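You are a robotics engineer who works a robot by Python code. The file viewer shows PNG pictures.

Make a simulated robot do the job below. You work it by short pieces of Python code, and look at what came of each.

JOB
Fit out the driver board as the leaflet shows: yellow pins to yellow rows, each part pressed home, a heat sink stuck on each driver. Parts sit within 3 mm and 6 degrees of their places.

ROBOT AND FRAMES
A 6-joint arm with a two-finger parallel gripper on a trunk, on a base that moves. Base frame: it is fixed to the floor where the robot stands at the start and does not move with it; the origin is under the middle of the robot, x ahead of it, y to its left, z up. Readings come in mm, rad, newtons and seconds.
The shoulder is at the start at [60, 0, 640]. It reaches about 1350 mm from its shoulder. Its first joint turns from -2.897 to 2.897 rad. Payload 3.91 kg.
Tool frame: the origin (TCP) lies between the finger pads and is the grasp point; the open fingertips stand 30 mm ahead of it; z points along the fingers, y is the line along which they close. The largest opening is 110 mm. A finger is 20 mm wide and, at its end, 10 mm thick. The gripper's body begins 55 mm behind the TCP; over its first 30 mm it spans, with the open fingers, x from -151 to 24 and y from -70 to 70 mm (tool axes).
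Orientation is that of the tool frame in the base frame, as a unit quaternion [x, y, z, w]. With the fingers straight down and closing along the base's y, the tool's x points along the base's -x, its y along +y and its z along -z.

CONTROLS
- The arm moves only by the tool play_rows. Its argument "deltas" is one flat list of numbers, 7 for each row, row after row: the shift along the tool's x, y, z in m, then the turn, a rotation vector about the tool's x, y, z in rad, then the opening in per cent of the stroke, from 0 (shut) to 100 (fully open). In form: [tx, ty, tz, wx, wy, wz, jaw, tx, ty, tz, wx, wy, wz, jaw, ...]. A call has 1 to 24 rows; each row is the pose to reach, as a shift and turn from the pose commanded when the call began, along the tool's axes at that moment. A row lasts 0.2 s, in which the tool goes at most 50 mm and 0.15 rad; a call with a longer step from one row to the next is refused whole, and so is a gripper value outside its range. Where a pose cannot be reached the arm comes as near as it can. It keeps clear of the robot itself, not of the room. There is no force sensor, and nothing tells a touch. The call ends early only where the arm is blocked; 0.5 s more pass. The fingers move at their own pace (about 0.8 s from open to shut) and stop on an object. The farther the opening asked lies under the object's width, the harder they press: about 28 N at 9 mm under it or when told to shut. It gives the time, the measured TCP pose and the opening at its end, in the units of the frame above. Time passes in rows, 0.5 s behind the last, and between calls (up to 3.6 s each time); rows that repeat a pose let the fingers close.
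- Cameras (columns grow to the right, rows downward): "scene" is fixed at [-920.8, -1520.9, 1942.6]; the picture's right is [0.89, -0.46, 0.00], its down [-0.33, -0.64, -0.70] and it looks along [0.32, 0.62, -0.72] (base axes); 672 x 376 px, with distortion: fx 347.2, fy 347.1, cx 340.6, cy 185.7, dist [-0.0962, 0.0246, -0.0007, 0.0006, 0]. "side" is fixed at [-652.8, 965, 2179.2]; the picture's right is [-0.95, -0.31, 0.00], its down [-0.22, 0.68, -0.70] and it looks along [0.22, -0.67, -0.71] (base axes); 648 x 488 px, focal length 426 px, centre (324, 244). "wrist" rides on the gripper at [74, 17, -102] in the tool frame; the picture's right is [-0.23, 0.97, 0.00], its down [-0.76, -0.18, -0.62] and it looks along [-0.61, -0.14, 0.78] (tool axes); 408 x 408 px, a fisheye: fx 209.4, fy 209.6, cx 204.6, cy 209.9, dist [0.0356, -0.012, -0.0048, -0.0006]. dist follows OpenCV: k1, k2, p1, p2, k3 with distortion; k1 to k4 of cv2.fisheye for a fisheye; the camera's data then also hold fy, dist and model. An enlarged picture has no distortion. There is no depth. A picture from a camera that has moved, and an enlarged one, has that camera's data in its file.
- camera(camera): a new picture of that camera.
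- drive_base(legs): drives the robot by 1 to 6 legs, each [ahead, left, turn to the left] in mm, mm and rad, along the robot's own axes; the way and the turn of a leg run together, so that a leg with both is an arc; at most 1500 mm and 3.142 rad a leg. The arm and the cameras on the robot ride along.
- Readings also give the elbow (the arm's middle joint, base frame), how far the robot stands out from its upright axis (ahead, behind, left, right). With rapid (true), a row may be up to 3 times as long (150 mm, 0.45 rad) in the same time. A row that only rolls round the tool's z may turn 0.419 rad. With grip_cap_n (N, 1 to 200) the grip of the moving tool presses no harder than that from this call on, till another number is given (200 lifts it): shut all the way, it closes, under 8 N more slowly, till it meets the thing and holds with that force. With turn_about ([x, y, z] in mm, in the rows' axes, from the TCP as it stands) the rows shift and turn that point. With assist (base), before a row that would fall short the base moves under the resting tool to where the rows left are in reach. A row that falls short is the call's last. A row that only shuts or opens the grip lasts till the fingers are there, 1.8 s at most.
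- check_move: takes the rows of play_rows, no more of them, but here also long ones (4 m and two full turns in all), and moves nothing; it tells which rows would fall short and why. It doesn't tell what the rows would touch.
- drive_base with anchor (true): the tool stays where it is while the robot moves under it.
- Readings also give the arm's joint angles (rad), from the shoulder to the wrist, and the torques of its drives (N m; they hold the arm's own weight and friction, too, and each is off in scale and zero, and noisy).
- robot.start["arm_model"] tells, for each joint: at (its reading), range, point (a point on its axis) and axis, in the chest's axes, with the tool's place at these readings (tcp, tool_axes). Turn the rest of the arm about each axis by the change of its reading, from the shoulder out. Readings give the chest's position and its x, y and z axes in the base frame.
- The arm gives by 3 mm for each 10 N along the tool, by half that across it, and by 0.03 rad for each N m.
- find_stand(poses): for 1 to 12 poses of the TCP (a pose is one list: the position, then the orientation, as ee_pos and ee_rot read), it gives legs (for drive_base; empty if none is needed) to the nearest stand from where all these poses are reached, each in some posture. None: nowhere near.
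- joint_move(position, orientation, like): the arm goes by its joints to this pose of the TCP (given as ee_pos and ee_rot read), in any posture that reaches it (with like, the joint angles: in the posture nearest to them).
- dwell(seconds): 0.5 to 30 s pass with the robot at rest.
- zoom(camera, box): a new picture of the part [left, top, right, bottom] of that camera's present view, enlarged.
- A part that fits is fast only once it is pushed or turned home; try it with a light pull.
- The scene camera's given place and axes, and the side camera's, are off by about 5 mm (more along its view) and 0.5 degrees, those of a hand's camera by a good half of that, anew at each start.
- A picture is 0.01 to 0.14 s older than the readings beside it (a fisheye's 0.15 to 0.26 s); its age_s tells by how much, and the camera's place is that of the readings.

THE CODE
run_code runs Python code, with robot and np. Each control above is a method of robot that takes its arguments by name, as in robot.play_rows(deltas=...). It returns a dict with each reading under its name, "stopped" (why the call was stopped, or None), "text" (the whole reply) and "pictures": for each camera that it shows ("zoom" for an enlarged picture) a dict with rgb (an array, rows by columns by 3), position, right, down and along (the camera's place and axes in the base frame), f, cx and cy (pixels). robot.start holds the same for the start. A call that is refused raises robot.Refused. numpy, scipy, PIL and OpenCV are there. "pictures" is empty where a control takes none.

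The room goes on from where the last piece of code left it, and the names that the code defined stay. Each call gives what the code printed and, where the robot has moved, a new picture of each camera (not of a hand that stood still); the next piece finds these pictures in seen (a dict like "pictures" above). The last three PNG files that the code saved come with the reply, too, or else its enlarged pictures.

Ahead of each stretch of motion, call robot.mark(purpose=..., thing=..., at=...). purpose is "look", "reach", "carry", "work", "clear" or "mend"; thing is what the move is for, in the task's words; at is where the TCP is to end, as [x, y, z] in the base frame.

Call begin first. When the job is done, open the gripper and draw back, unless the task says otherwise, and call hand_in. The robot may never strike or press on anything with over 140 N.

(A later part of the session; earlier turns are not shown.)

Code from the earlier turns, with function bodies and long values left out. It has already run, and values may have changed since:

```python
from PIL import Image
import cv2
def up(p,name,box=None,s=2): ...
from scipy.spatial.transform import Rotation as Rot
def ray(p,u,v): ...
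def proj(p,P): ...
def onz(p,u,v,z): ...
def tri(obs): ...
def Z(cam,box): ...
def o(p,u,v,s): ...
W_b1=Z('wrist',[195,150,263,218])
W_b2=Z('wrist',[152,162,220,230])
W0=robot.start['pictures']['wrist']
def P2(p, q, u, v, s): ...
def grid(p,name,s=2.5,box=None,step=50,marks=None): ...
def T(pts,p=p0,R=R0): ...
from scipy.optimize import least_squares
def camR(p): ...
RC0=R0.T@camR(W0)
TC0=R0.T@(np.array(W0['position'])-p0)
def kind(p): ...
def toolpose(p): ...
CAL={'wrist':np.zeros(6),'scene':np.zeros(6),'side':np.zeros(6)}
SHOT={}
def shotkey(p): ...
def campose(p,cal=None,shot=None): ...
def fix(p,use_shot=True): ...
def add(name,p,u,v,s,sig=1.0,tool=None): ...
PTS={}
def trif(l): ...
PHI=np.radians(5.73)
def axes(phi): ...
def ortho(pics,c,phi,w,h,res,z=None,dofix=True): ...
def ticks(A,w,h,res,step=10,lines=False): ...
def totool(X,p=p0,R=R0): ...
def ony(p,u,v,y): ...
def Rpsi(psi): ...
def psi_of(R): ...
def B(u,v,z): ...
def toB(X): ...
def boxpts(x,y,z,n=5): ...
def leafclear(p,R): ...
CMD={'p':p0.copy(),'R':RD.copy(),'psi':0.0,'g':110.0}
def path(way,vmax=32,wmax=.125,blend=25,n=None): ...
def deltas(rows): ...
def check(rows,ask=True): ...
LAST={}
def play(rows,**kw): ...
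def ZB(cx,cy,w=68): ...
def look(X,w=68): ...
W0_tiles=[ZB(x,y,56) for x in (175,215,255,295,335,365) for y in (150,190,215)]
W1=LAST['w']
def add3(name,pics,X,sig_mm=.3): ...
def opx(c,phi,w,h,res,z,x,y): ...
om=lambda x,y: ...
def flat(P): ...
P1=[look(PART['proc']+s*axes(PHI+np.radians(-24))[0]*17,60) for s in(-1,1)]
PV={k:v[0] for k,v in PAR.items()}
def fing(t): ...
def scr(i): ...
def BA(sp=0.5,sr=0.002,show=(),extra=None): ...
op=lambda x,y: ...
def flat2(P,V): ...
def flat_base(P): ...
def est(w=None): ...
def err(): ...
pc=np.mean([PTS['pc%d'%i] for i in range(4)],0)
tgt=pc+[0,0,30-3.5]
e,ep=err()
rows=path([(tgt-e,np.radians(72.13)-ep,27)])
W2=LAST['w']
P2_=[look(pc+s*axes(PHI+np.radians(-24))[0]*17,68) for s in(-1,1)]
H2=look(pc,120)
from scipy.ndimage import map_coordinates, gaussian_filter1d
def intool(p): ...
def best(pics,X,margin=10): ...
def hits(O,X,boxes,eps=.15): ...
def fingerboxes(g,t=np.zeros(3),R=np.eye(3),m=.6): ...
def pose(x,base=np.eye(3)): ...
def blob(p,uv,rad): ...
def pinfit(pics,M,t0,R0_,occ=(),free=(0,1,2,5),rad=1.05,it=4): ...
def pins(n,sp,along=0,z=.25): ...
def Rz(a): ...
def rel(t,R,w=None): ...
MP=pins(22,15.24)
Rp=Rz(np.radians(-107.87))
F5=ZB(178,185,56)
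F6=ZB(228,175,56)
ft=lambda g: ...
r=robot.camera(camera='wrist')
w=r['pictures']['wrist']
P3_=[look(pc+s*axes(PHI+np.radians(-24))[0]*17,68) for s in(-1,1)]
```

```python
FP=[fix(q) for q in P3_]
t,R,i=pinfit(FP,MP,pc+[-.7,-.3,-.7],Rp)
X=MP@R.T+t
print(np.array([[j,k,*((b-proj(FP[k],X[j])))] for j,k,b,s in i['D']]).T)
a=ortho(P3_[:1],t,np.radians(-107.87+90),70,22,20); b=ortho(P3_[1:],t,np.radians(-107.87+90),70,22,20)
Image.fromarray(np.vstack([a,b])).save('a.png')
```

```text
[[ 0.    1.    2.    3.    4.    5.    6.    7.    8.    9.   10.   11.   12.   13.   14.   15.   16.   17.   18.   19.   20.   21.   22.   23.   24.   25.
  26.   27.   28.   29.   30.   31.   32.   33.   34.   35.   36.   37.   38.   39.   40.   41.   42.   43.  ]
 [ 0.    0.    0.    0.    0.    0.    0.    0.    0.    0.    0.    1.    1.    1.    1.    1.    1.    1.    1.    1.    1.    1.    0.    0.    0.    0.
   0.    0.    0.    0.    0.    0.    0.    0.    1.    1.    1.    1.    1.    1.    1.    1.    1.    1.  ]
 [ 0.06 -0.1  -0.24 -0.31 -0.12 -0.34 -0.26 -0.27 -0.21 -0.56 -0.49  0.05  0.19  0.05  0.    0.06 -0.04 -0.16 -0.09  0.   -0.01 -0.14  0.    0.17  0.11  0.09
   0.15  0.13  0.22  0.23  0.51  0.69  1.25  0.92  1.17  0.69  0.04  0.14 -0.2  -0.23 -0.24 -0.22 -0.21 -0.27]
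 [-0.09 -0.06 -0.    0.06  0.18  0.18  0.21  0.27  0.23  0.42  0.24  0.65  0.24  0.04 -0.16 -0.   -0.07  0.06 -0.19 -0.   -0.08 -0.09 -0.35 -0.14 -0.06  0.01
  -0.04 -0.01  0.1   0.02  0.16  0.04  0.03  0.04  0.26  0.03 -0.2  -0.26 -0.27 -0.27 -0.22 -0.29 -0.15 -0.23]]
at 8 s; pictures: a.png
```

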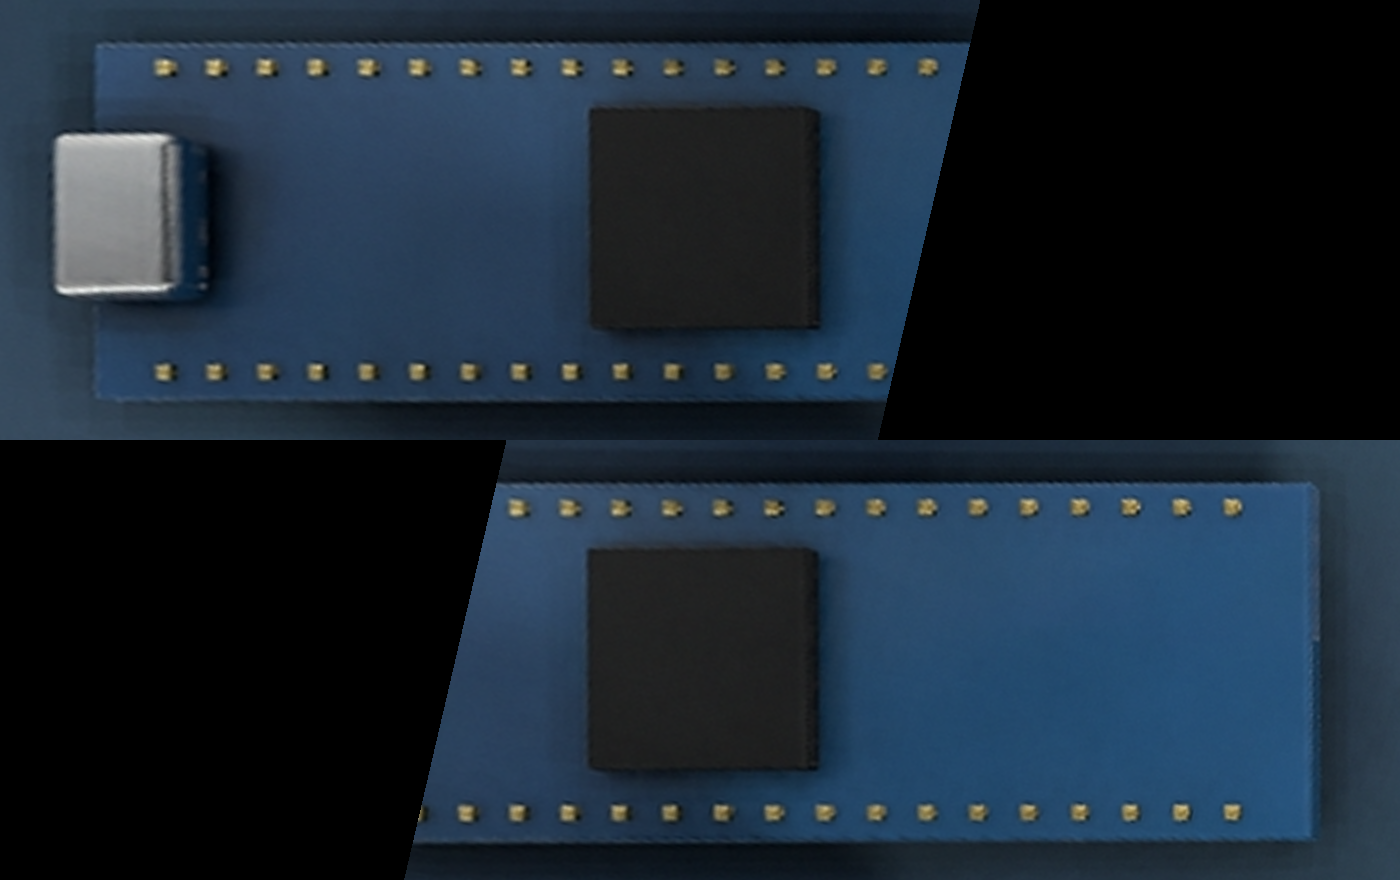

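```python
def blob(p,uv,rad):
    x,y=int(round(uv[0])),int(round(uv[1])); r=int(np.ceil(rad)); A=p['rgb'][y-r:y+r+1,x-r:x+r+1].astype(float)
    yy,xx=np.mgrid[y-r:y+r+1,x-r:x+r+1]; d=np.hypot(xx-uv[0],yy-uv[1])
    if A.shape[:2]!=d.shape: return None
    ring=(d>rad*.6)&(d<=rad); bg=np.median(A[ring],0); gold=np.array([190,165,90.]); b=bg/np.linalg.norm(bg); v=gold-(gold@b)*b; v/=np.linalg.norm(v)
    s=(A@v)*(d<=rad); pk=np.sort(s.ravel())[-6:].mean()
    if pk<8: return None
    w=np.clip(s/pk-.35,0,.35)
    return np.array([(w*xx).sum(),(w*yy).sum()])/w.sum()
t,R,i=pinfit(FP,MP,pc+[-.7,-.3,-.7],Rp); print(t,i['n'],i['rms'],rel(t,R)[0])
t,R,i=pinfit([fix(q) for q in P1],MP,pc,Rp); print(t,i['n'],i['rms'],rel(t,R,W1)[0])
def refresh():
    w=robot.camera(camera='wrist')['pictures']['wrist']; t,R=toolpose(w); LAST.update(w=w,t=t,R=R); return w
r=robot.dwell(seconds=0.5); print(r['t'],r['ee_pos'],r['joint angles']); w=refresh(); print(LAST['t'],w['age_s'])
P3_=[look(pc+s*axes(PHI+np.radians(-24))[0]*17,68) for s in(-1,1)]
t,R,i=pinfit([fix(q) for q in P3_],MP,pc+[-.7,-.3,-.7],Rp); print(t,i['n'],i['rms'],rel(t,R)[0])
Image.new('RGB',(8,8)).save('a.png')
```

```text
[ 808.15 -161.14  791.21] 44 0.025543180647254162 [-0.56 -0.6  28.92]
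[ 808.9  -160.81  792.26] 44 0.014926101672484083 [ 1.93 -0.79 63.34]
8.0 [806.2, -162.0, 820.3] [0.213, 0.326, 0.0, 1.616, -0.002, 1.197, -1.468]
[ 807.6  -161.3   820.12] 0.184
[ 808.3  -161.04  791.32] 44 0.034456362625063255 [-0.57 -0.65 28.79]
at 8 s; pictures: scene, wrist, side, a.png
```

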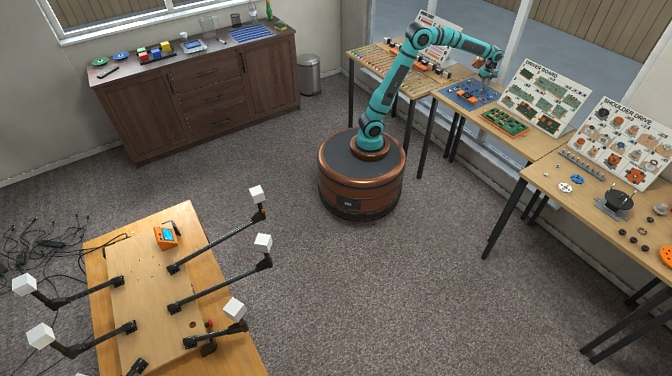

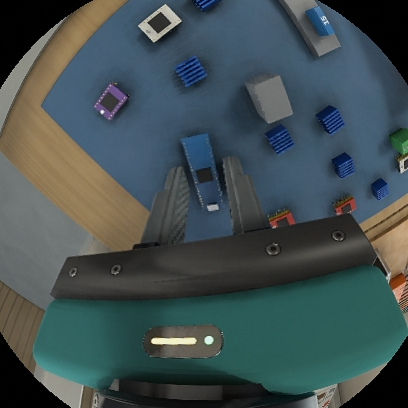

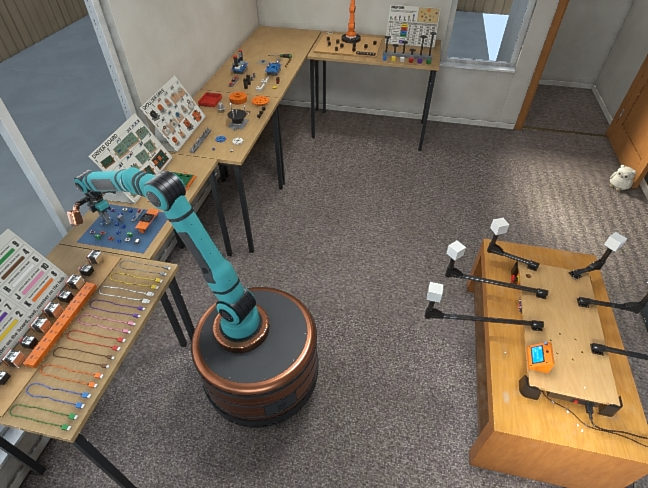

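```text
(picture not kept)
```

```python
W2=w
def nudge(d_tool,dpsi=0,g=None,n=2):
    t,R=est(); tgt=CMD['p']+R@np.array(d_tool,float); g=CMD['g'] if g is None else g
    a=np.r_[CMD['p'],CMD['psi'],CMD['g']]; b=np.r_[tgt,CMD['psi']+dpsi,g]
    return np.array([a+(b-a)*(k+1)/n for k in range(n)])
def quiet(): Image.new('RGB',(8,8)).save('a.png')
r=play(nudge([-.57,-.65,2.3],np.radians(.16)))
def procintool(z=26.5,g=27,free=(0,1,2,5)):
    PP=[look(T([s*17,0,z],*est()),68) for s in(-1,1)]
    t,R,i=pinfit([intool(q) for q in PP],MP,np.array([0,0,z]),np.diag([1.,-1,-1]),occ=fingerboxes(g,m=0),free=free); 
    print('in tool',t,'rot deg',np.degrees(i['x'][3:]),i['n'],round(i['rms'],3)); return t,R,PP
t,R,PP=procintool(); print(LAST['t']); W3=LAST['w']; P4_=PP; quiet()
```

```text
t 8.8 stopped None ee [807.3, -160.8, 817.9] err [-2.88  1.9   1.33] rot err mrad [-2.43  2.23 -3.83] gap 27.0 q [0.211, 0.328, 0.0, 1.618, -0.002, 1.196, -1.466] tq [0.41, -46.96, -1.23, -17.98, -0.09, -0.14, -0.64]
in tool [-0.23 -0.54 27.01] rot deg [ 0.    0.   -0.15] 44 0.031
[ 808.62 -161.96  818.  ]
at 9 s; pictures: scene, wrist, side, a.png
```

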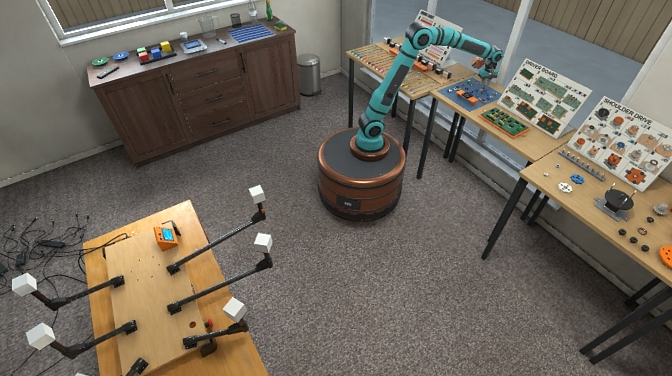

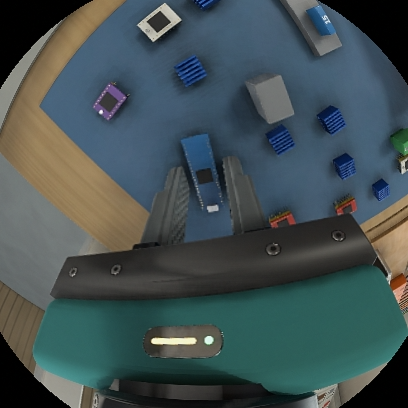

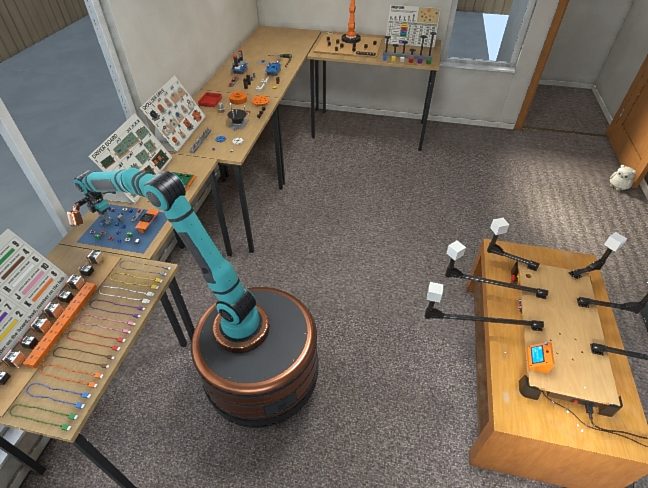

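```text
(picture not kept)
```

```python
a=nudge([-.1,-.4,.5],n=1)[0]; rows=[a.copy() for _ in range(3)]; rows[0][4]=22; rows[1][4]=15; rows[2][4]=8
r=play(rows)
t,R,PP=procintool(g=r['finger_gap']); t,R,PP=procintool(g=r['finger_gap'],free=range(6))
q=look(T([0,0,27],*est()),100); grid(q,'a.png',2.5)
```

```text
t 10.1 stopped None ee [808.5, -162.0, 817.8] err [-2.09  0.73  1.73] rot err mrad [-4.53 -3.49 -1.83] gap 16.7 q [0.213, 0.328, 0.0, 1.618, -0.002, 1.189, -1.466] tq [0.45, -48.13, -1.52, -18.77, 0.11, -0.2, -0.53]
in tool [ 0.35  0.13 25.26] rot deg [0.   0.   0.21] 34 0.047
in tool [ 0.15  0.07 25.62] rot deg [-0.05 -0.4   0.18] 34 0.048
at 10 s; pictures: scene, wrist, side, a.png
```

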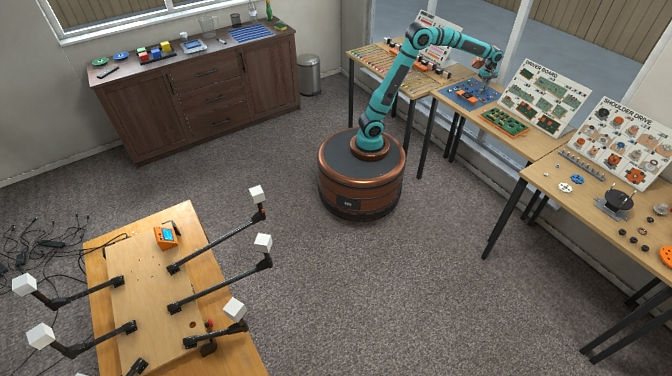

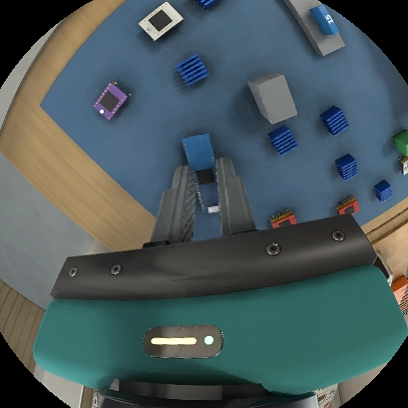

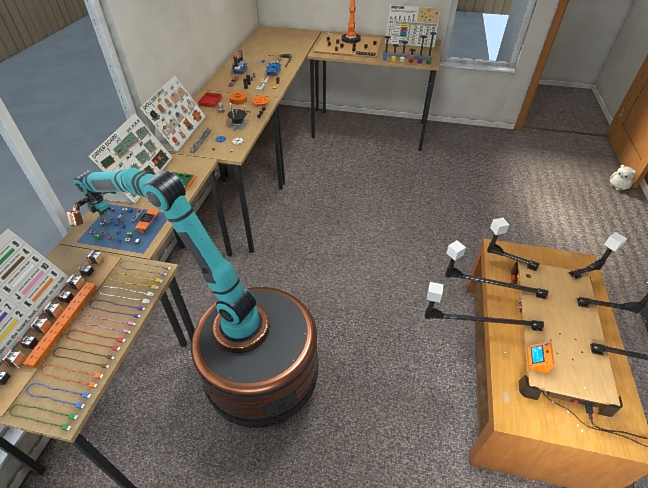

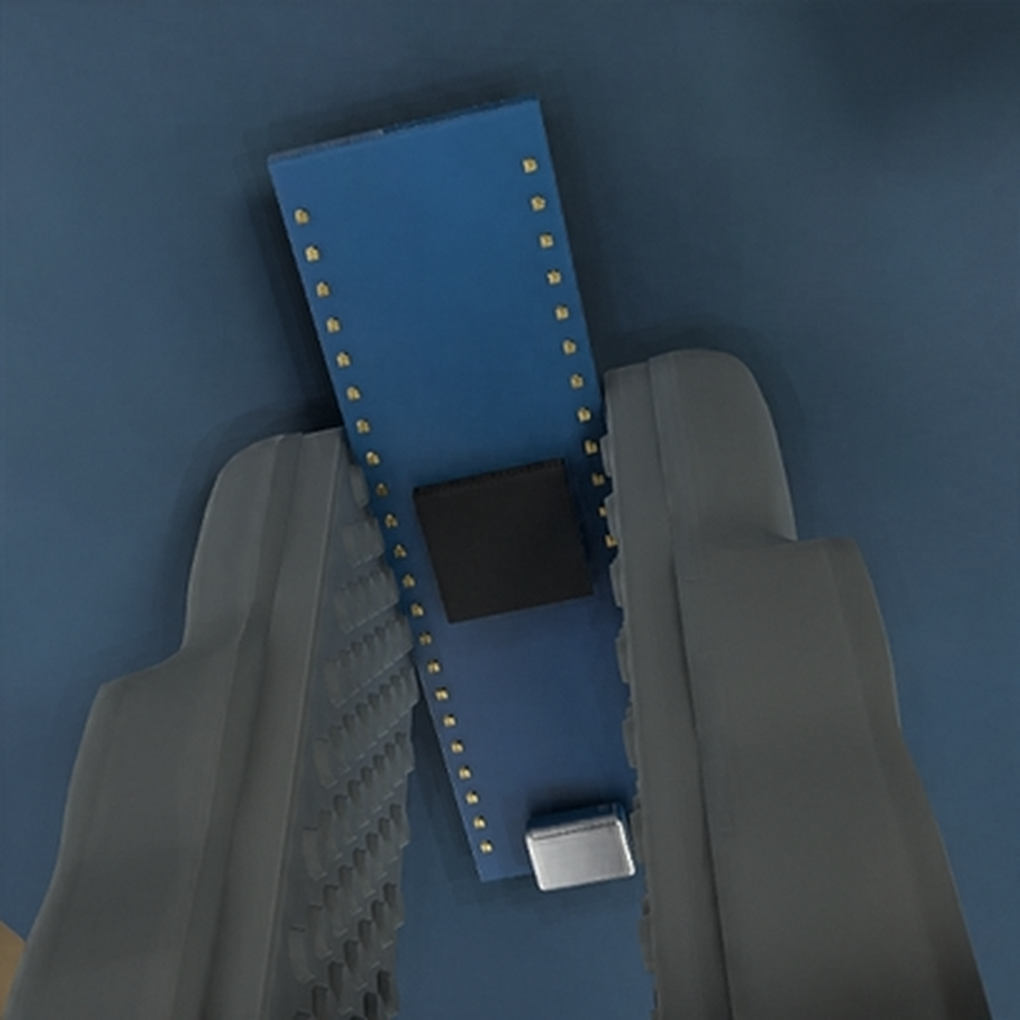

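```python
BC=np.mean([PTS[n] for n in('p_nl','p_fl','p_fr','p_nr')],0); d=PTS['p_nr']-PTS['p_nl']+PTS['p_fr']-PTS['p_fl']; PHI=np.arctan2(d[0],-d[1]); UB,VB=axes(PHI); print(BC,np.degrees(PHI))
ERR=np.array([-1.2,1.3,1.0])
tgt=B(-60,-44.5,851)-ERR; ps=PHI+np.pi/2
up0=CMD['p']+[0,0,55]
rows=path([(up0,CMD['psi'],8),(tgt+[0,0,25],ps,8),(tgt,ps,8)],blend=[35,30]); rows=np.vstack([rows,rows[-1:]]); check(rows)
robot.mark(purpose='carry',thing='processor',at=[float(x) for x in B(-60,-44.5,832)])
r=play(rows)
t,R,PP=procintool(z=25.5,g=r['finger_gap'],free=range(6))
def tiles(xs=(70,125,180,235,290,345),ys=(34,88,142,196)): return [ZB(x,y,68) for x in xs for y in ys]
W4=LAST['w']; T4=tiles(xs=(34,88,142,196,250,304,358))
A=ortho(T4,BC,PHI,260,160,6,z=BC[2]+8); Image.fromarray(ticks(A,260,160,6)).save('a.png')
```

```text
[ 651.21 -491.95  794.36] 5.639146168242375
rows 18 max step 28.6 mm 0.034 rad leaflet {'body': 41, 'box': 71, 'cam': 59, 'wrist': 53}
every row is in reach
t 14.1 stopped None ee [600.3, -436.8, 851.8] err [-1.93  1.11  1.8 ] rot err mrad [-1.28  1.11  0.83] gap 16.7 q [0.681, 0.201, 0.0, 1.733, -0.002, 1.206, -2.351] tq [1.42, -39.82, -1.12, -18.66, -0.04, 0.03, -0.53]
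in tool [-0.04  0.02 25.85] rot deg [ 0.51 -0.38  0.24] 33 0.05
at 14 s; pictures: scene, wrist, side, a.png
```

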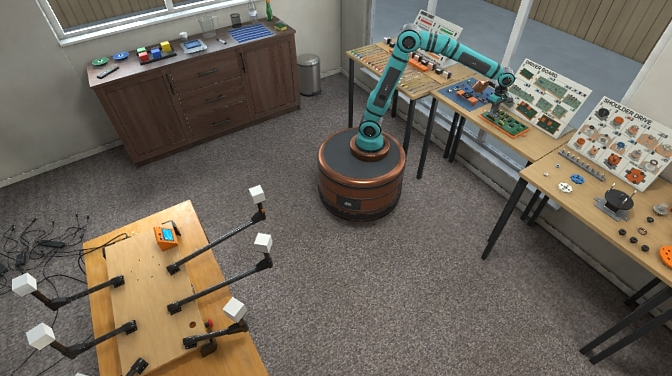

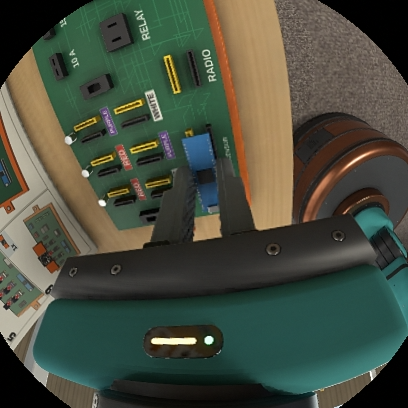

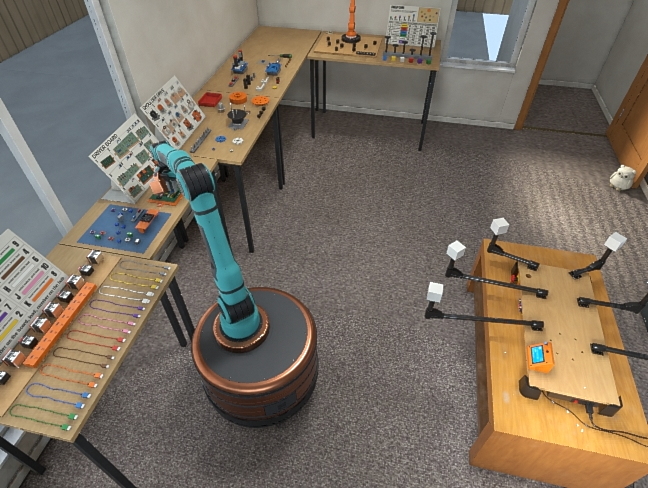

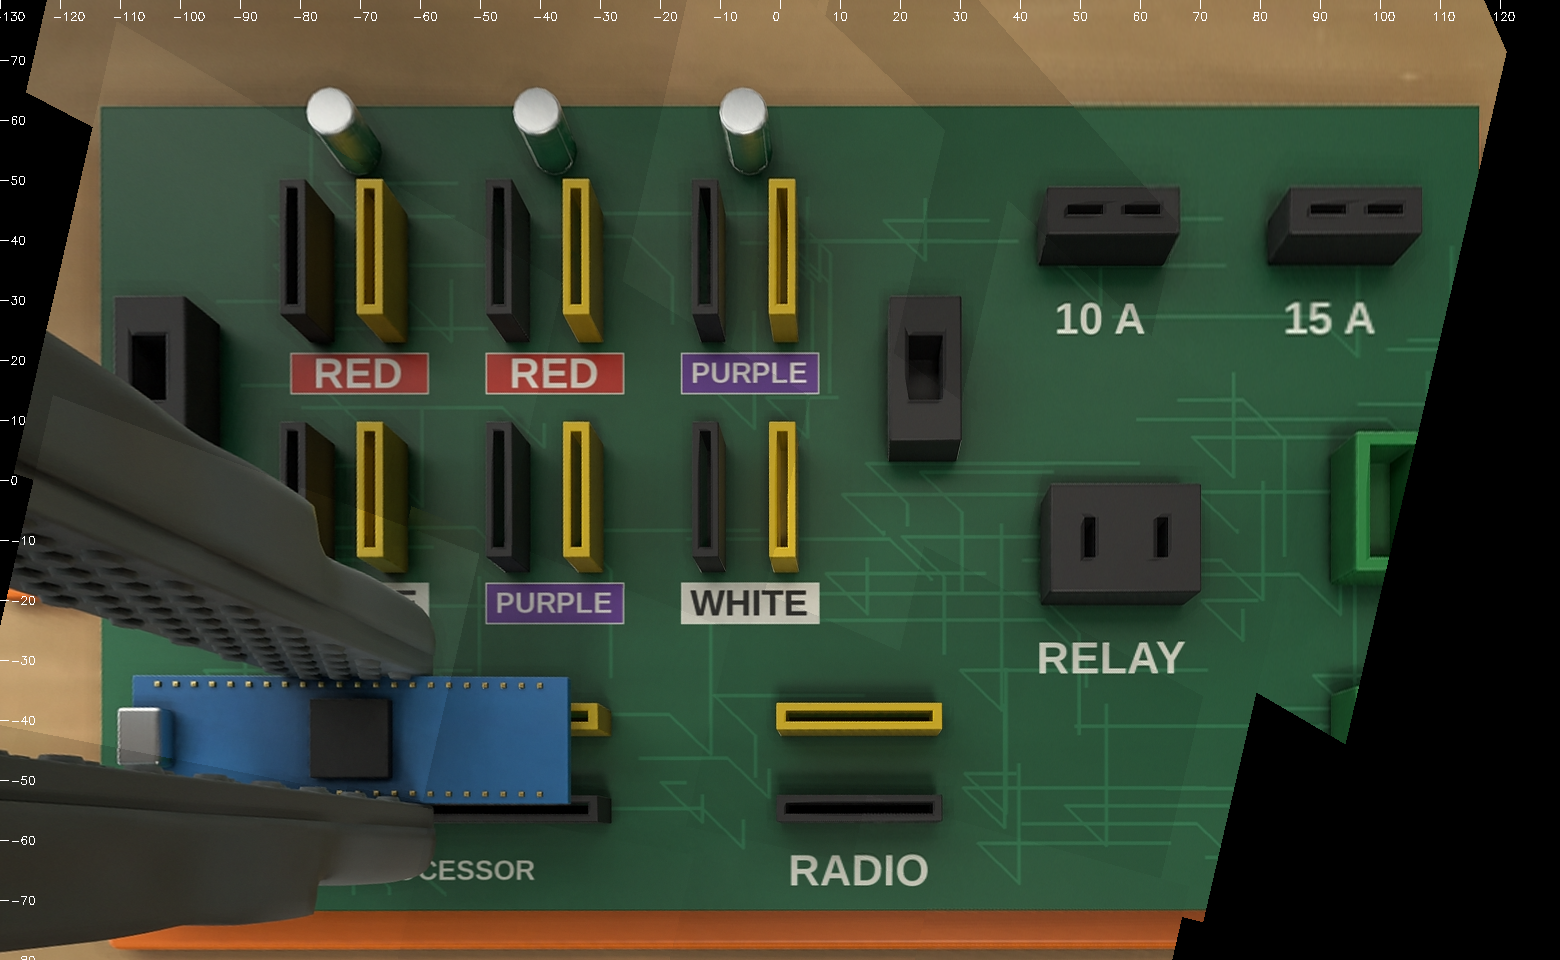

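```python
def rect(c,h,z):
    p=[(c[0]-h[0],c[1]-h[1],z),(c[0]+h[0],c[1]-h[1],z),(c[0]+h[0],c[1]+h[1],z),(c[0]-h[0],c[1]+h[1],z)]
    return [(p[i],p[(i+1)%4]) for i in range(4)]
def bx(c,h,z0,z1): return (np.array([c[0],c[1],(z0+z1)/2]),np.eye(3),np.array([h[0],h[1],(z1-z0)/2]))
def xf(boxes,t,R): return [(t+R@c,R@Q,h) for c,Q,h in boxes]
def profiles(pics,S,occ,rng,step=1.0,trim=.5):
    """S in the pictures' frame. Returns per-sample data."""
    X=[];D=[];I=[]
    for i,(a,b) in enumerate(S):
        L=np.linalg.norm(b-a); n=int(min(14,max(1,(L-2*trim)/step)))
        for f in (np.arange(n)+.5)/n: X.append(a+(b-a)*(trim+f*(L-2*trim))/L); D.append((b-a)/L); I.append(i)
    X,D,I=np.array(X),np.array(D),np.array(I); O=np.array(pics[0]['position'])
    front=((X-O)@pics[0]['along'])>20
    idx,ok=best(pics,X,14); ok&=front&~hits(O,X,occ,eps=.6); out=[]
    for k,p in enumerate(pics):
        J=np.where(ok&(idx==k))[0]
        if not len(J): continue
        uv=proj(p,X[J]); tg=proj(p,X[J]+.1*D[J])-uv; tg/=np.linalg.norm(tg,axis=1)[:,None]; nr=np.c_[-tg[:,1],tg[:,0]]
        s=p['f']/((X[J]-O)@p['along']); m=int(np.ceil(max(rng*np.median(s),1.5)*2))+6; off=np.arange(-m,m+1)*.5
        al=np.linspace(-.35,.35,5)[None,:]*s[:,None]
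        Pp=uv[:,None,None,:]+off[None,:,None,None]*nr[:,None,None,:]+al[:,None,:,None]*tg[:,None,None,:]
        im=np.sqrt(p['rgb'].astype(float))*16 if False else p['rgb'].astype(float)
        V=np.stack([map_coordinates(im[...,c],[Pp[...,1],Pp[...,0]],order=1,mode='nearest').mean(2) for c in range(3)],-1)
        G=np.linalg.norm(gaussian_filter1d(V,1.3,axis=1,order=1),axis=2)*2
        for a,j in enumerate(J): out.append(dict(i=I[j],k=k,X=X[j],uv=uv[a],nr=nr[a],s=s[a],off=off[6:-6],G=G[a,6:-6]))
    return out
def edges(pics,S,occ,rng,gmin=3.,**kw):
    E=[]
    for d in profiles(pics,S,occ,rng,**kw):
        G=d['G']; pk=np.where((G[1:-1]>G[:-2])&(G[1:-1]>=G[2:])&(G[1:-1]>gmin))[0]+1
        if not len(pk): continue
        j=pk[np.argmax(G[pk]*np.exp(-.5*(d['off'][pk]/max(rng*d['s']*.7,1.))**2))]
        of=d['off'][j]+.5*.5*(G[j-1]-G[j+1])/(G[j-1]-2*G[j]+G[j+1]); uv=d['uv']+of*d['nr']; p=pics[d['k']]
        r=(uv[0]-p['cx'])/p['f']*p['right']+(uv[1]-p['cy'])/p['f']*p['down']+p['along']
        E.append((d['i'],*(r/np.linalg.norm(r)),np.linalg.norm(d['X']-p['position']),min(1,G[j]/12),d['s']))
    return np.array(E)
def eres(E,S,O):
    i=E[:,0].astype(int); n=np.cross(S[i,0]-O,S[i,1]-O); n/=np.linalg.norm(n,axis=1)[:,None]
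    return (n*E[:,1:4]).sum(1)*E[:,4]
def overlay(pics,S,t,R,c,w,h,res,z,name='a.png',col=(255,0,255),extra=None):
    """ortho view in the model frame (t,R in the pictures' frame) with the model's edges drawn on"""
    uu,vv=np.meshgrid((np.arange(int(w*res))+.5)/res-w/2+c[0],c[1]+h/2-(np.arange(int(h*res))+.5)/res)
    P=np.stack([uu,vv,np.full_like(uu,z)],-1)@R.T+t; out=np.zeros(P.shape[:2]+(3,),np.uint8); bm=np.zeros(P.shape[:2])
    for p in pics:
        q=proj(p,P).astype(np.float32); H,W=p['rgb'].shape[:2]; m=np.minimum(np.minimum(q[...,0],W-1-q[...,0]),np.minimum(q[...,1],H-1-q[...,1]))
        if (m>bm).any(): im=cv2.remap(p['rgb'],q[...,0],q[...,1],cv2.INTER_CUBIC); out[m>bm]=im[m>bm]; bm=np.maximum(m,bm)
    O=R.T@(np.array(pics[0]['position'])-t)
    for SS,cc in ((S,col),(extra,(0,255,255))):
        if SS is None: continue
        for a,b in SS:
            pp=[O+(np.array(x)-O)*(z-O[2])/(x[2]-O[2]) for x in(a,b)]
            pp=[(int(round(16*((x[0]-c[0]+w/2)*res-.5))),int(round(16*((c[1]+h/2-x[1])*res-.5)))) for x in pp]
            cv2.line(out,pp[0],pp[1],cc,1,cv2.LINE_AA,4)
    if name: Image.fromarray(out).save(name)
    return out
BP=dict(hs=7.5,du=-41.,dp=34.,dv=0.,dq=40.,a=2.1,b=11.1,sa=.9,sb=9.8,lv=-19.,lw=12.,lh=3.6,pu=-60.,pv=-45.,pl=28.9,ru=12.,rv=-45.,rl=13.6,
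        fu=54.,fu2=94.,fv=46.,fh=9.,fa=11.,fb=3.7,eu=56.,ev=-8.,eh=7.,ea=12.5,eb=9.,gu=-105.,gu2=23.,gv=20.,gh=7.5,ga=6.,gb=12.,gc=3.,gd=5.7,tu=100.,tv=-2.,tv2=-44.,th=7.,ta=6.,tb=11.5,tc=3.8,td=9.5)
def board(P):
    S=[];Bx=[];N=[]
    def R_(n,c,h,z): r=rect(c,h,z); S.extend(r); N.extend([n]*4)
    def sock(n,c,h,z,inner=None):
        R_(n,c,h,z); Bx.append(bx(c,h,0,z))
        if inner: R_(n+'i',c,inner,z)
    R_('pcb',(0,0),(120,70),0); w=P['b']-P['sb']
    for i in(-1,0,1):
        for j in(0,1):
            c=(P['du']+i*P['dp'],P['dv']+j*P['dq'])
            for s,n in((1,'y'),(-1,'k')): sock(n+'D',(c[0]+s*6.35,c[1]),(P['a'],P['b']),P['hs'],(P['sa'],P['sb']))
            R_('lab',(c[0],c[1]+P['lv']),(P['lw'],P['lh']),.05)
    for s,n in((1,'y'),(-1,'k')):
        sock(n+'P',(P['pu'],P['pv']+s*7.62),(P['pl'],P['a']),P['hs'],(P['pl']-w,P['sa']))
        sock(n+'R',(P['ru'],P['rv']+s*7.62),(P['rl'],P['a']),P['hs'],(P['rl']-w,P['sa']))
    for u in(P['fu'],P['fu2']): sock('F',(u,P['fv']),(P['fa'],P['fb']),P['fh'])
    sock('E',(P['eu'],P['ev']),(P['ea'],P['eb']),P['eh'])
    for u in(P['gu'],P['gu2']): sock('G',(u,P['gv']),(P['ga'],P['gb']),P['gh'],(P['gc'],P['gd']))
    for v in(P['tv'],P['tv2']): sock('T',(P['tu'],v),(P['ta'],P['tb']),P['th'],(P['tc'],P['td']))
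    return np.array(S,float),Bx,np.array(N)
RB=np.stack([UB,VB,[0,0,1]],1)
S,Bx,N=board(BP)
T0=[intool(q) for q in [W_b1,W_b2]+W0_tiles]; T4t=[intool(q) for q in T4]
b0=rel(BC,RB,W0); b4=rel(BC+.6*UB-.8*VB+[0,0,-1],RB,W4)
A=overlay(T0,S,*b0,(0,0),250,150,5,7.5,None); A2=overlay(T4t,S,*b4,(0,0),250,150,5,7.5,None); Image.fromarray(np.vstack([A,A2])).save('a.png')
```

```text
at 14 s; pictures: a.png
```

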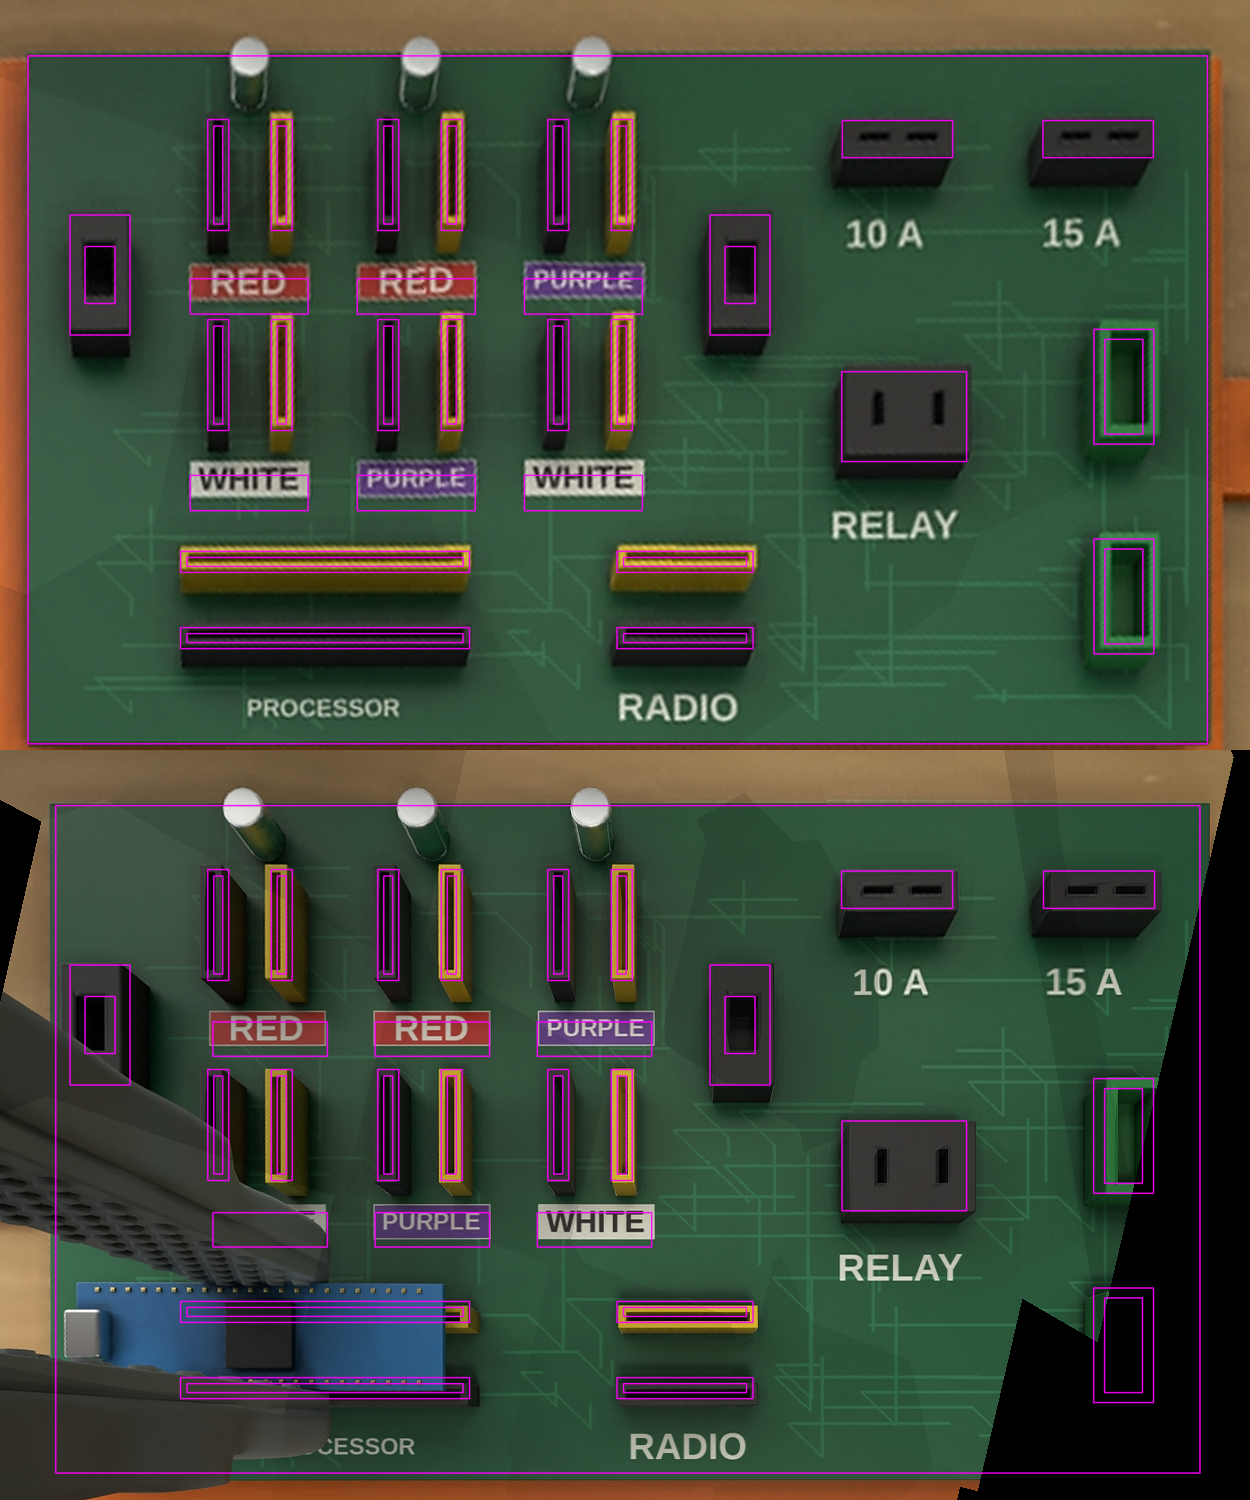

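```python
BP.update(hs=8.5,lv=-17.,pv=-45.6,rv=-45.6,fh=10.,eh=8.,gh=8.5,th=8.,tv=-2.,tv2=-44.)
procbox=lambda t,R:[(t+R@np.array([0,0,-2]),R,np.array([31.5,9.5,5.5]))]
tin,Rin=t,R
VIEWS={'W0':dict(pics=T0,t=b0[0],R=b0[1],occ=fingerboxes(110,m=2)),
       'W4':dict(pics=T4t,occ=fingerboxes(16.7,m=1.5)+procbox(tin,Rin))}
VIEWS['W4']['t'],VIEWS['W4']['R']=rel(BC+.8*UB-1.0*VB+[0,0,.2],RB,W4)
def boardfit(views,keys,rngs=(1.5,1.,.6,.45),fs=.06,use=None,verbose=True):
    OC=TC0+CAL['wrist'][:3]; P0=dict(BP)
    for rng in rngs:
        S,Bx,N=board(BP); Es=[]; m=np.ones(len(S),bool) if use is None else np.isin(N,use)
        for v in views:
            V=VIEWS[v]; E=edges(V['pics'],S[m]@V['R'].T+V['t'],V['occ']+xf(Bx,V['t'],V['R']),rng,step=1.5); Es.append(E)
        def f(x):
            P=dict(BP); P.update(zip(keys,x[:len(keys)])); S_=board(P)[0][m] if keys else S[m]; out=[]
            for k,v in enumerate(views):
                y=x[len(keys)+6*k:][:6]; V=VIEWS[v]; R=Rot.from_rotvec(y[3:]).as_matrix()@V['R']
                out.append(eres(Es[k],S_@R.T+V['t']+y[:3],OC)*Es[k][:,5]*np.minimum(1,Es[k][:,6]/6))
            return np.concatenate(out+[(x[:len(keys)]-np.array([P0[k] for k in keys]))*.02])
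        sol=least_squares(f,np.r_[[BP[k] for k in keys],np.zeros(6*len(views))],loss='cauchy',f_scale=max(fs,rng*.15),x_scale='jac',max_nfev=30)
        BP.update(zip(keys,map(float,sol.x[:len(keys)])))
        for k,v in enumerate(views):
            y=sol.x[len(keys)+6*k:][:6]; V=VIEWS[v]; V['R']=Rot.from_rotvec(y[3:]).as_matrix()@V['R']; V['t']=V['t']+y[:3]; V['n']=len(Es[k])
    if verbose: print('n',[len(E) for E in Es],'median res',np.median(np.abs(sol.fun)).round(3))
boardfit(['W0','W4'],[],rngs=(1.5,1.),use=['pcb','yD','yR','yP','lab'])
boardfit(['W0','W4'],list(BP))
print({k:round(v,2) for k,v in BP.items()})
for v,w in(('W0',W0),('W4',W4)):
    tt,RR=est(w); V=VIEWS[v]; Rw=RR@V['R']; print(v,tt+RR@V['t'],Rot.from_matrix(Rw@RB.T).as_rotvec()*1000)
S,Bx,N=board(BP); V=VIEWS['W4']
overlay(V['pics'],S,V['t'],V['R'],(10,-5),200,130,8,BP['hs']);
```

```text
n [527, 429] median res 0.059
n [1568, 1202] median res 0.024
{'hs': 8.63, 'du': -40.96, 'dp': 33.98, 'dv': 0.03, 'dq': 39.97, 'a': 2.16, 'b': 11.11, 'sa': 0.92, 'sb': 9.55, 'lv': -16.45, 'lw': 12.17, 'lh': 3.68, 'pu': -59.94, 'pv': -44.98, 'pl': 28.85, 'ru': 12.06, 'rv': -44.94, 'rl': 13.68, 'fu': 54.03, 'fu2': 93.86, 'fv': 47.42, 'fh': 8.62, 'fa': 10.86, 'fb': 2.14, 'eu': 56.36, 'ev': -7.54, 'eh': 7.58, 'ea': 12.47, 'eb': 8.98, 'gu': -105.04, 'gu2': 22.75, 'gv': 19.84, 'gh': 8.65, 'ga': 5.93, 'gb': 11.77, 'gc': 3.07, 'gd': 5.44, 'tu': 99.94, 'tv': -1.89, 'tv2': -44.1, 'th': 8.39, 'ta': 5.89, 'tb': 11.46, 'tc': 3.85, 'td': 9.29}
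W0 [ 650.78 -491.88  795.76] [-2.93 -0.82  0.36]
W4 [ 649.13 -493.29  795.43] [ 0.22 -3.11  0.39]
at 14 s; pictures: a.png
```

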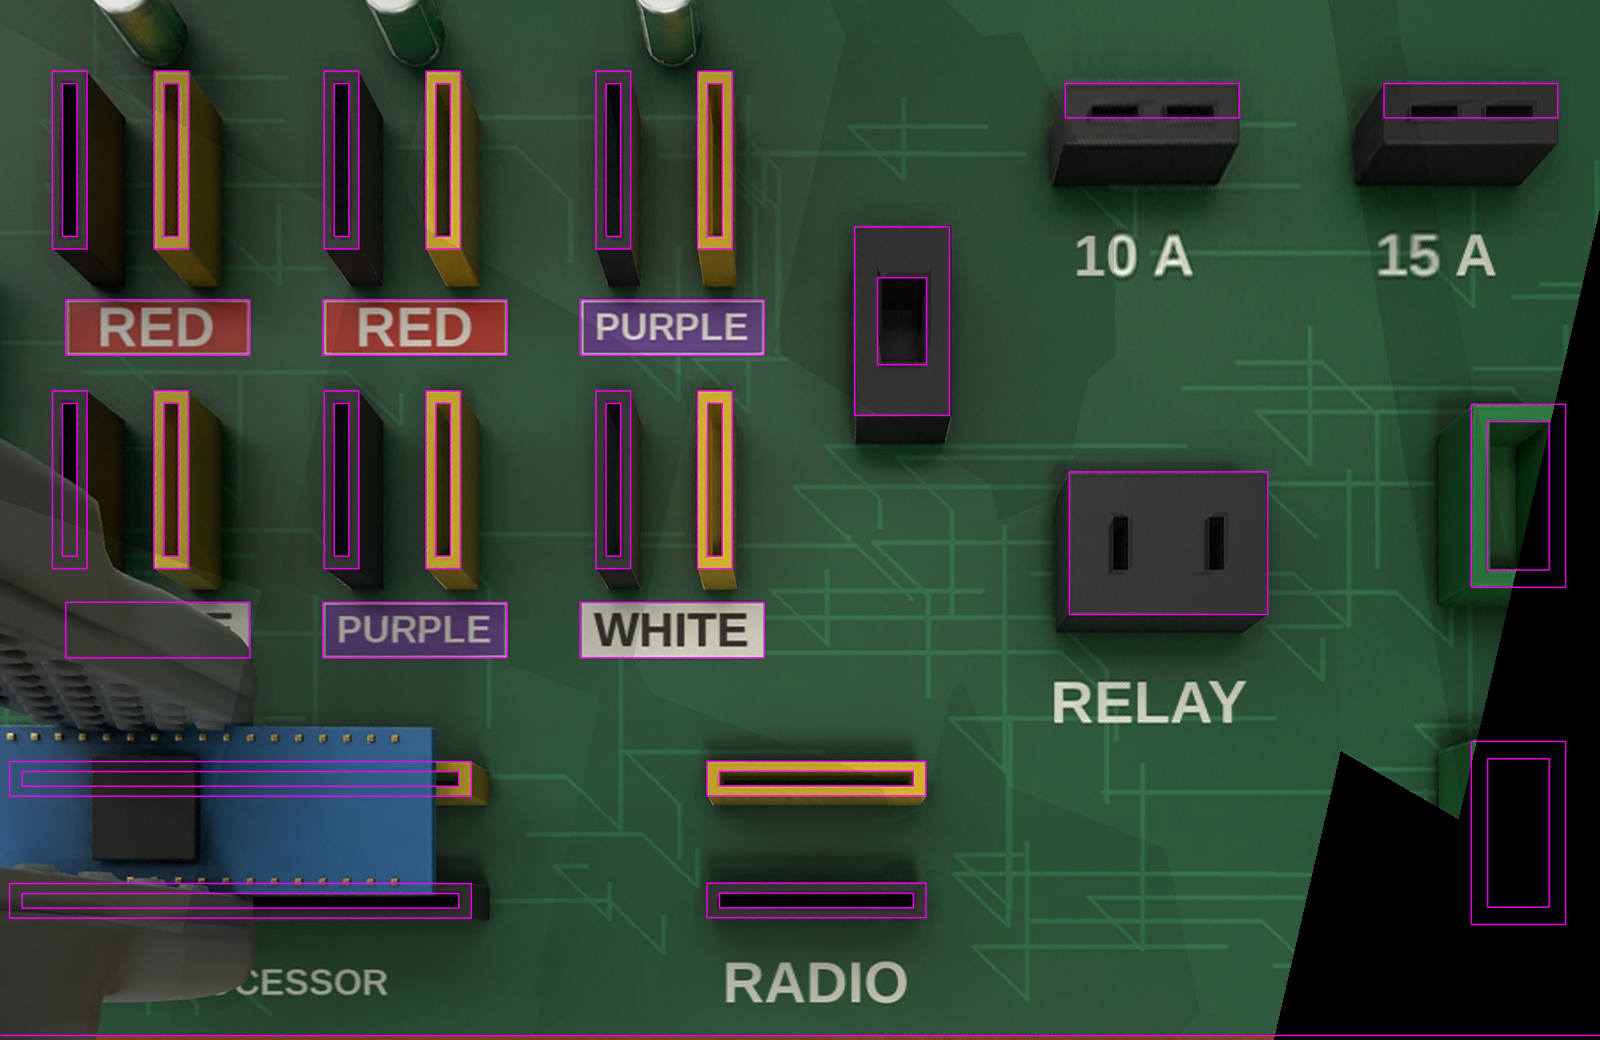

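```python
BP.update(du=-41,dp=34,dv=0,dq=40,pu=-60,pv=-45,ru=12,rv=-45,fu=54,fu2=94,fv=46,fb=3.6,fh=8.6,eu=56,ev=-8,eh=8.3,gu=-105,gu2=23,gv=20,tu=100,tv=-2,tv2=-44)
boardfit(['W0','W4'],['hs','a','b','sa','sb','lv','lw','lh','pl','rl','fh','fa','fb','eh','ea','eb','gh','ga','gb','gc','gd','th','ta','tb','tc','td'],rngs=(.6,.45))
print({k:round(v,2) for k,v in BP.items()})
def objfit(pics,model,P,t,R,occ=(),free=(0,1,2,5),keys=(),rngs=(.8,.5,.35),pinM=None,prior=None,gmin=3.,wpin=.7):
    """model(P)->segs,boxes. Pose of an object in the pictures' frame from its edges (and pins)."""
    O=np.array(pics[0]['position']); free=list(free); keys=list(keys); P=dict(P); t0=np.array(t,float); t=t0.copy(); Rs=R.copy()
    for rng in rngs:
        S,Bx=model(P)[:2]; oc=list(occ)+xf(Bx,t,R); E=edges(pics,S@R.T+t,oc,rng,step=.8,gmin=gmin); D=[]
        if pinM is not None:
            X=pinM@R.T+t; idx,ok=best(pics,X,16); ok&=~hits(O,X,oc,eps=.6)
            for j in np.where(ok)[0]:
                p=pics[idx[j]]; s=p['f']/((X[j]-O)@p['along']); b=blob(p,proj(p,X[j]),1.0*s)
                if b is not None: D.append((j,idx[j],b,s))
        def un(y):
            x=np.zeros(6); x[free]=y[:len(free)]; Q=dict(P); Q.update(zip(keys,y[len(free):])); return t+x[:3],Rot.from_rotvec(x[3:]).as_matrix()@R,Q
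        def f(y):
            tt,RR,Q=un(y); S_=model(Q)[0] if keys else S; out=[eres(E,S_@RR.T+tt,O)*E[:,5]]
            if D: X=pinM@RR.T+tt; out+=[wpin*(proj(pics[i],X[j])-b)/s for j,i,b,s in D]
            if prior is not None: out.append(np.r_[tt-t0,Rot.from_matrix(RR@Rs.T).as_rotvec()]/np.array(prior)*.04)
            return np.concatenate(out)
        sol=least_squares(f,np.r_[np.zeros(len(free)),[P[k] for k in keys]],loss='cauchy',f_scale=max(.06,rng*.15),x_scale='jac',max_nfev=40)
        t,R,P=un(sol.x)
    sd=np.sqrt(np.diag(np.linalg.pinv(sol.jac.T@sol.jac)))*.04
    return t,R,dict(P=P,n=len(E),np=len(D),med=float(np.median(np.abs(sol.fun))),sd=sd)
def m_proc(P): return np.array(rect((0,0),(P['l'],P['w']),0)+rect((0,0),(P['c'],P['c']),P['ch']),float),[bx((0,0),(P['l'],P['w']),-1.6,0),bx((0,0),(P['c'],P['c']),0,P['ch']),bx((-27.5,0),(3,4),0,3)]
PPR=dict(l=30.48,w=8.89,c=5.5,ch=1.0); RF=np.diag([1.,-1,-1])
def ang(R,Rn): return np.degrees(Rot.from_matrix(R@Rn.T).as_rotvec())
for PPx,t0_,g in((P1,[1.93,-.79,63.3],34),(P3_,[-.57,-.65,28.8],27)):
    t,R,i=objfit([intool(q) for q in PPx],m_proc,PPR,t0_,RF,fingerboxes(g),keys=['l','w','c','ch'],pinM=MP); print(t,ang(R,RF),i)
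PPR={k:float(v) for k,v in i['P'].items()}
for fr in((0,1,2,5),range(6)):
    t,R,i=objfit([intool(q) for q in PP],m_proc,PPR,[0,0,25.8],RF,fingerboxes(16.7,m=.2),free=fr,pinM=MP); print(t,ang(R,RF),i)
    V=VIEWS['W4']; print(' in board',V['R'].T@(t+R@[0,0,-11]-V['t']),np.degrees(Rot.from_matrix(V['R'].T@R).as_rotvec()))
print('tool z in board',V['R'].T@[0,0,1]*1000)
overlay([intool(q) for q in PP],m_proc(PPR)[0],t,R,(0,0),80,30,18,0);
```

```text
n [1588, 1216] median res 0.026
{'hs': 8.59, 'du': -41, 'dp': 34, 'dv': 0, 'dq': 40, 'a': 2.16, 'b': 11.12, 'sa': 0.92, 'sb': 9.56, 'lv': -16.47, 'lw': 12.17, 'lh': 3.68, 'pu': -60, 'pv': -45, 'pl': 28.87, 'ru': 12, 'rv': -45, 'rl': 13.67, 'fu': 54, 'fu2': 94, 'fv': 46, 'fh': 8.24, 'fa': 10.96, 'fb': 3.82, 'eu': 56, 'ev': -8, 'eh': 8.6, 'ea': 12.4, 'eb': 8.94, 'gu': -105, 'gu2': 23, 'gv': 20, 'gh': 8.49, 'ga': 5.97, 'gb': 11.75, 'gc': 2.85, 'gd': 5.33, 'tu': 100, 'tv': -2, 'tv2': -44, 'th': 8.3, 'ta': 5.91, 'tb': 11.5, 'tc': 3.86, 'td': 9.33}
[ 2.02 -0.74 63.15] [ 0.    0.   -0.17] {'P': {'l': np.float64(30.432091650186496), 'w': np.float64(8.920638341185079), 'c': np.float64(5.523201028239344), 'ch': np.float64(-0.10875081975199087)}, 'n': 97, 'np': 44, 'med': 0.023113098448169205, 'sd': array([0.04, 0.01, 0.09, 0.  , 0.02, 0.02, 0.01, 0.04])}
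[-0.45 -0.59 28.59] [ 0.    0.   -0.19] {'P': {'l': np.float64(30.394002025650625), 'w': np.float64(8.908738277073027), 'c': np.float64(5.512033115690977), 'ch': np.float64(0.21162714552893294)}, 'n': 97, 'np': 44, 'med': 0.034453226383420216, 'sd': array([0.05, 0.02, 0.09, 0.  , 0.03, 0.02, 0.01, 0.04])}
[ 0.3   0.1  25.23] [0.   0.   0.27] {'P': {'l': 30.394002025650625, 'w': 8.908738277073027, 'c': 5.512033115690977, 'ch': 0.21162714552893294}, 'n': 83, 'np': 33, 'med': 0.044371558590877457, 'sd': array([0.05, 0.02, 0.09, 0.  ])}
 in board [-59.2  -44.11  20.76] [-0.18 -0.07 -0.26]
[ 0.14  0.06 25.54] [ 0.41 -0.11  0.28] {'P': {'l': 30.394002025650625, 'w': 8.908738277073027, 'c': 5.512033115690977, 'ch': 0.21162714552893294}, 'n': 84, 'np': 33, 'med': 0.047922330246946455, 'sd': array([0.09, 0.03, 0.18, 0.  , 0.  , 0.  ])}
 in board [-59.38 -43.99  20.45] [ 0.23  0.04 -0.28]
tool z in board [   1.16   -3.08 -999.99]
at 14 s; pictures: a.png
```

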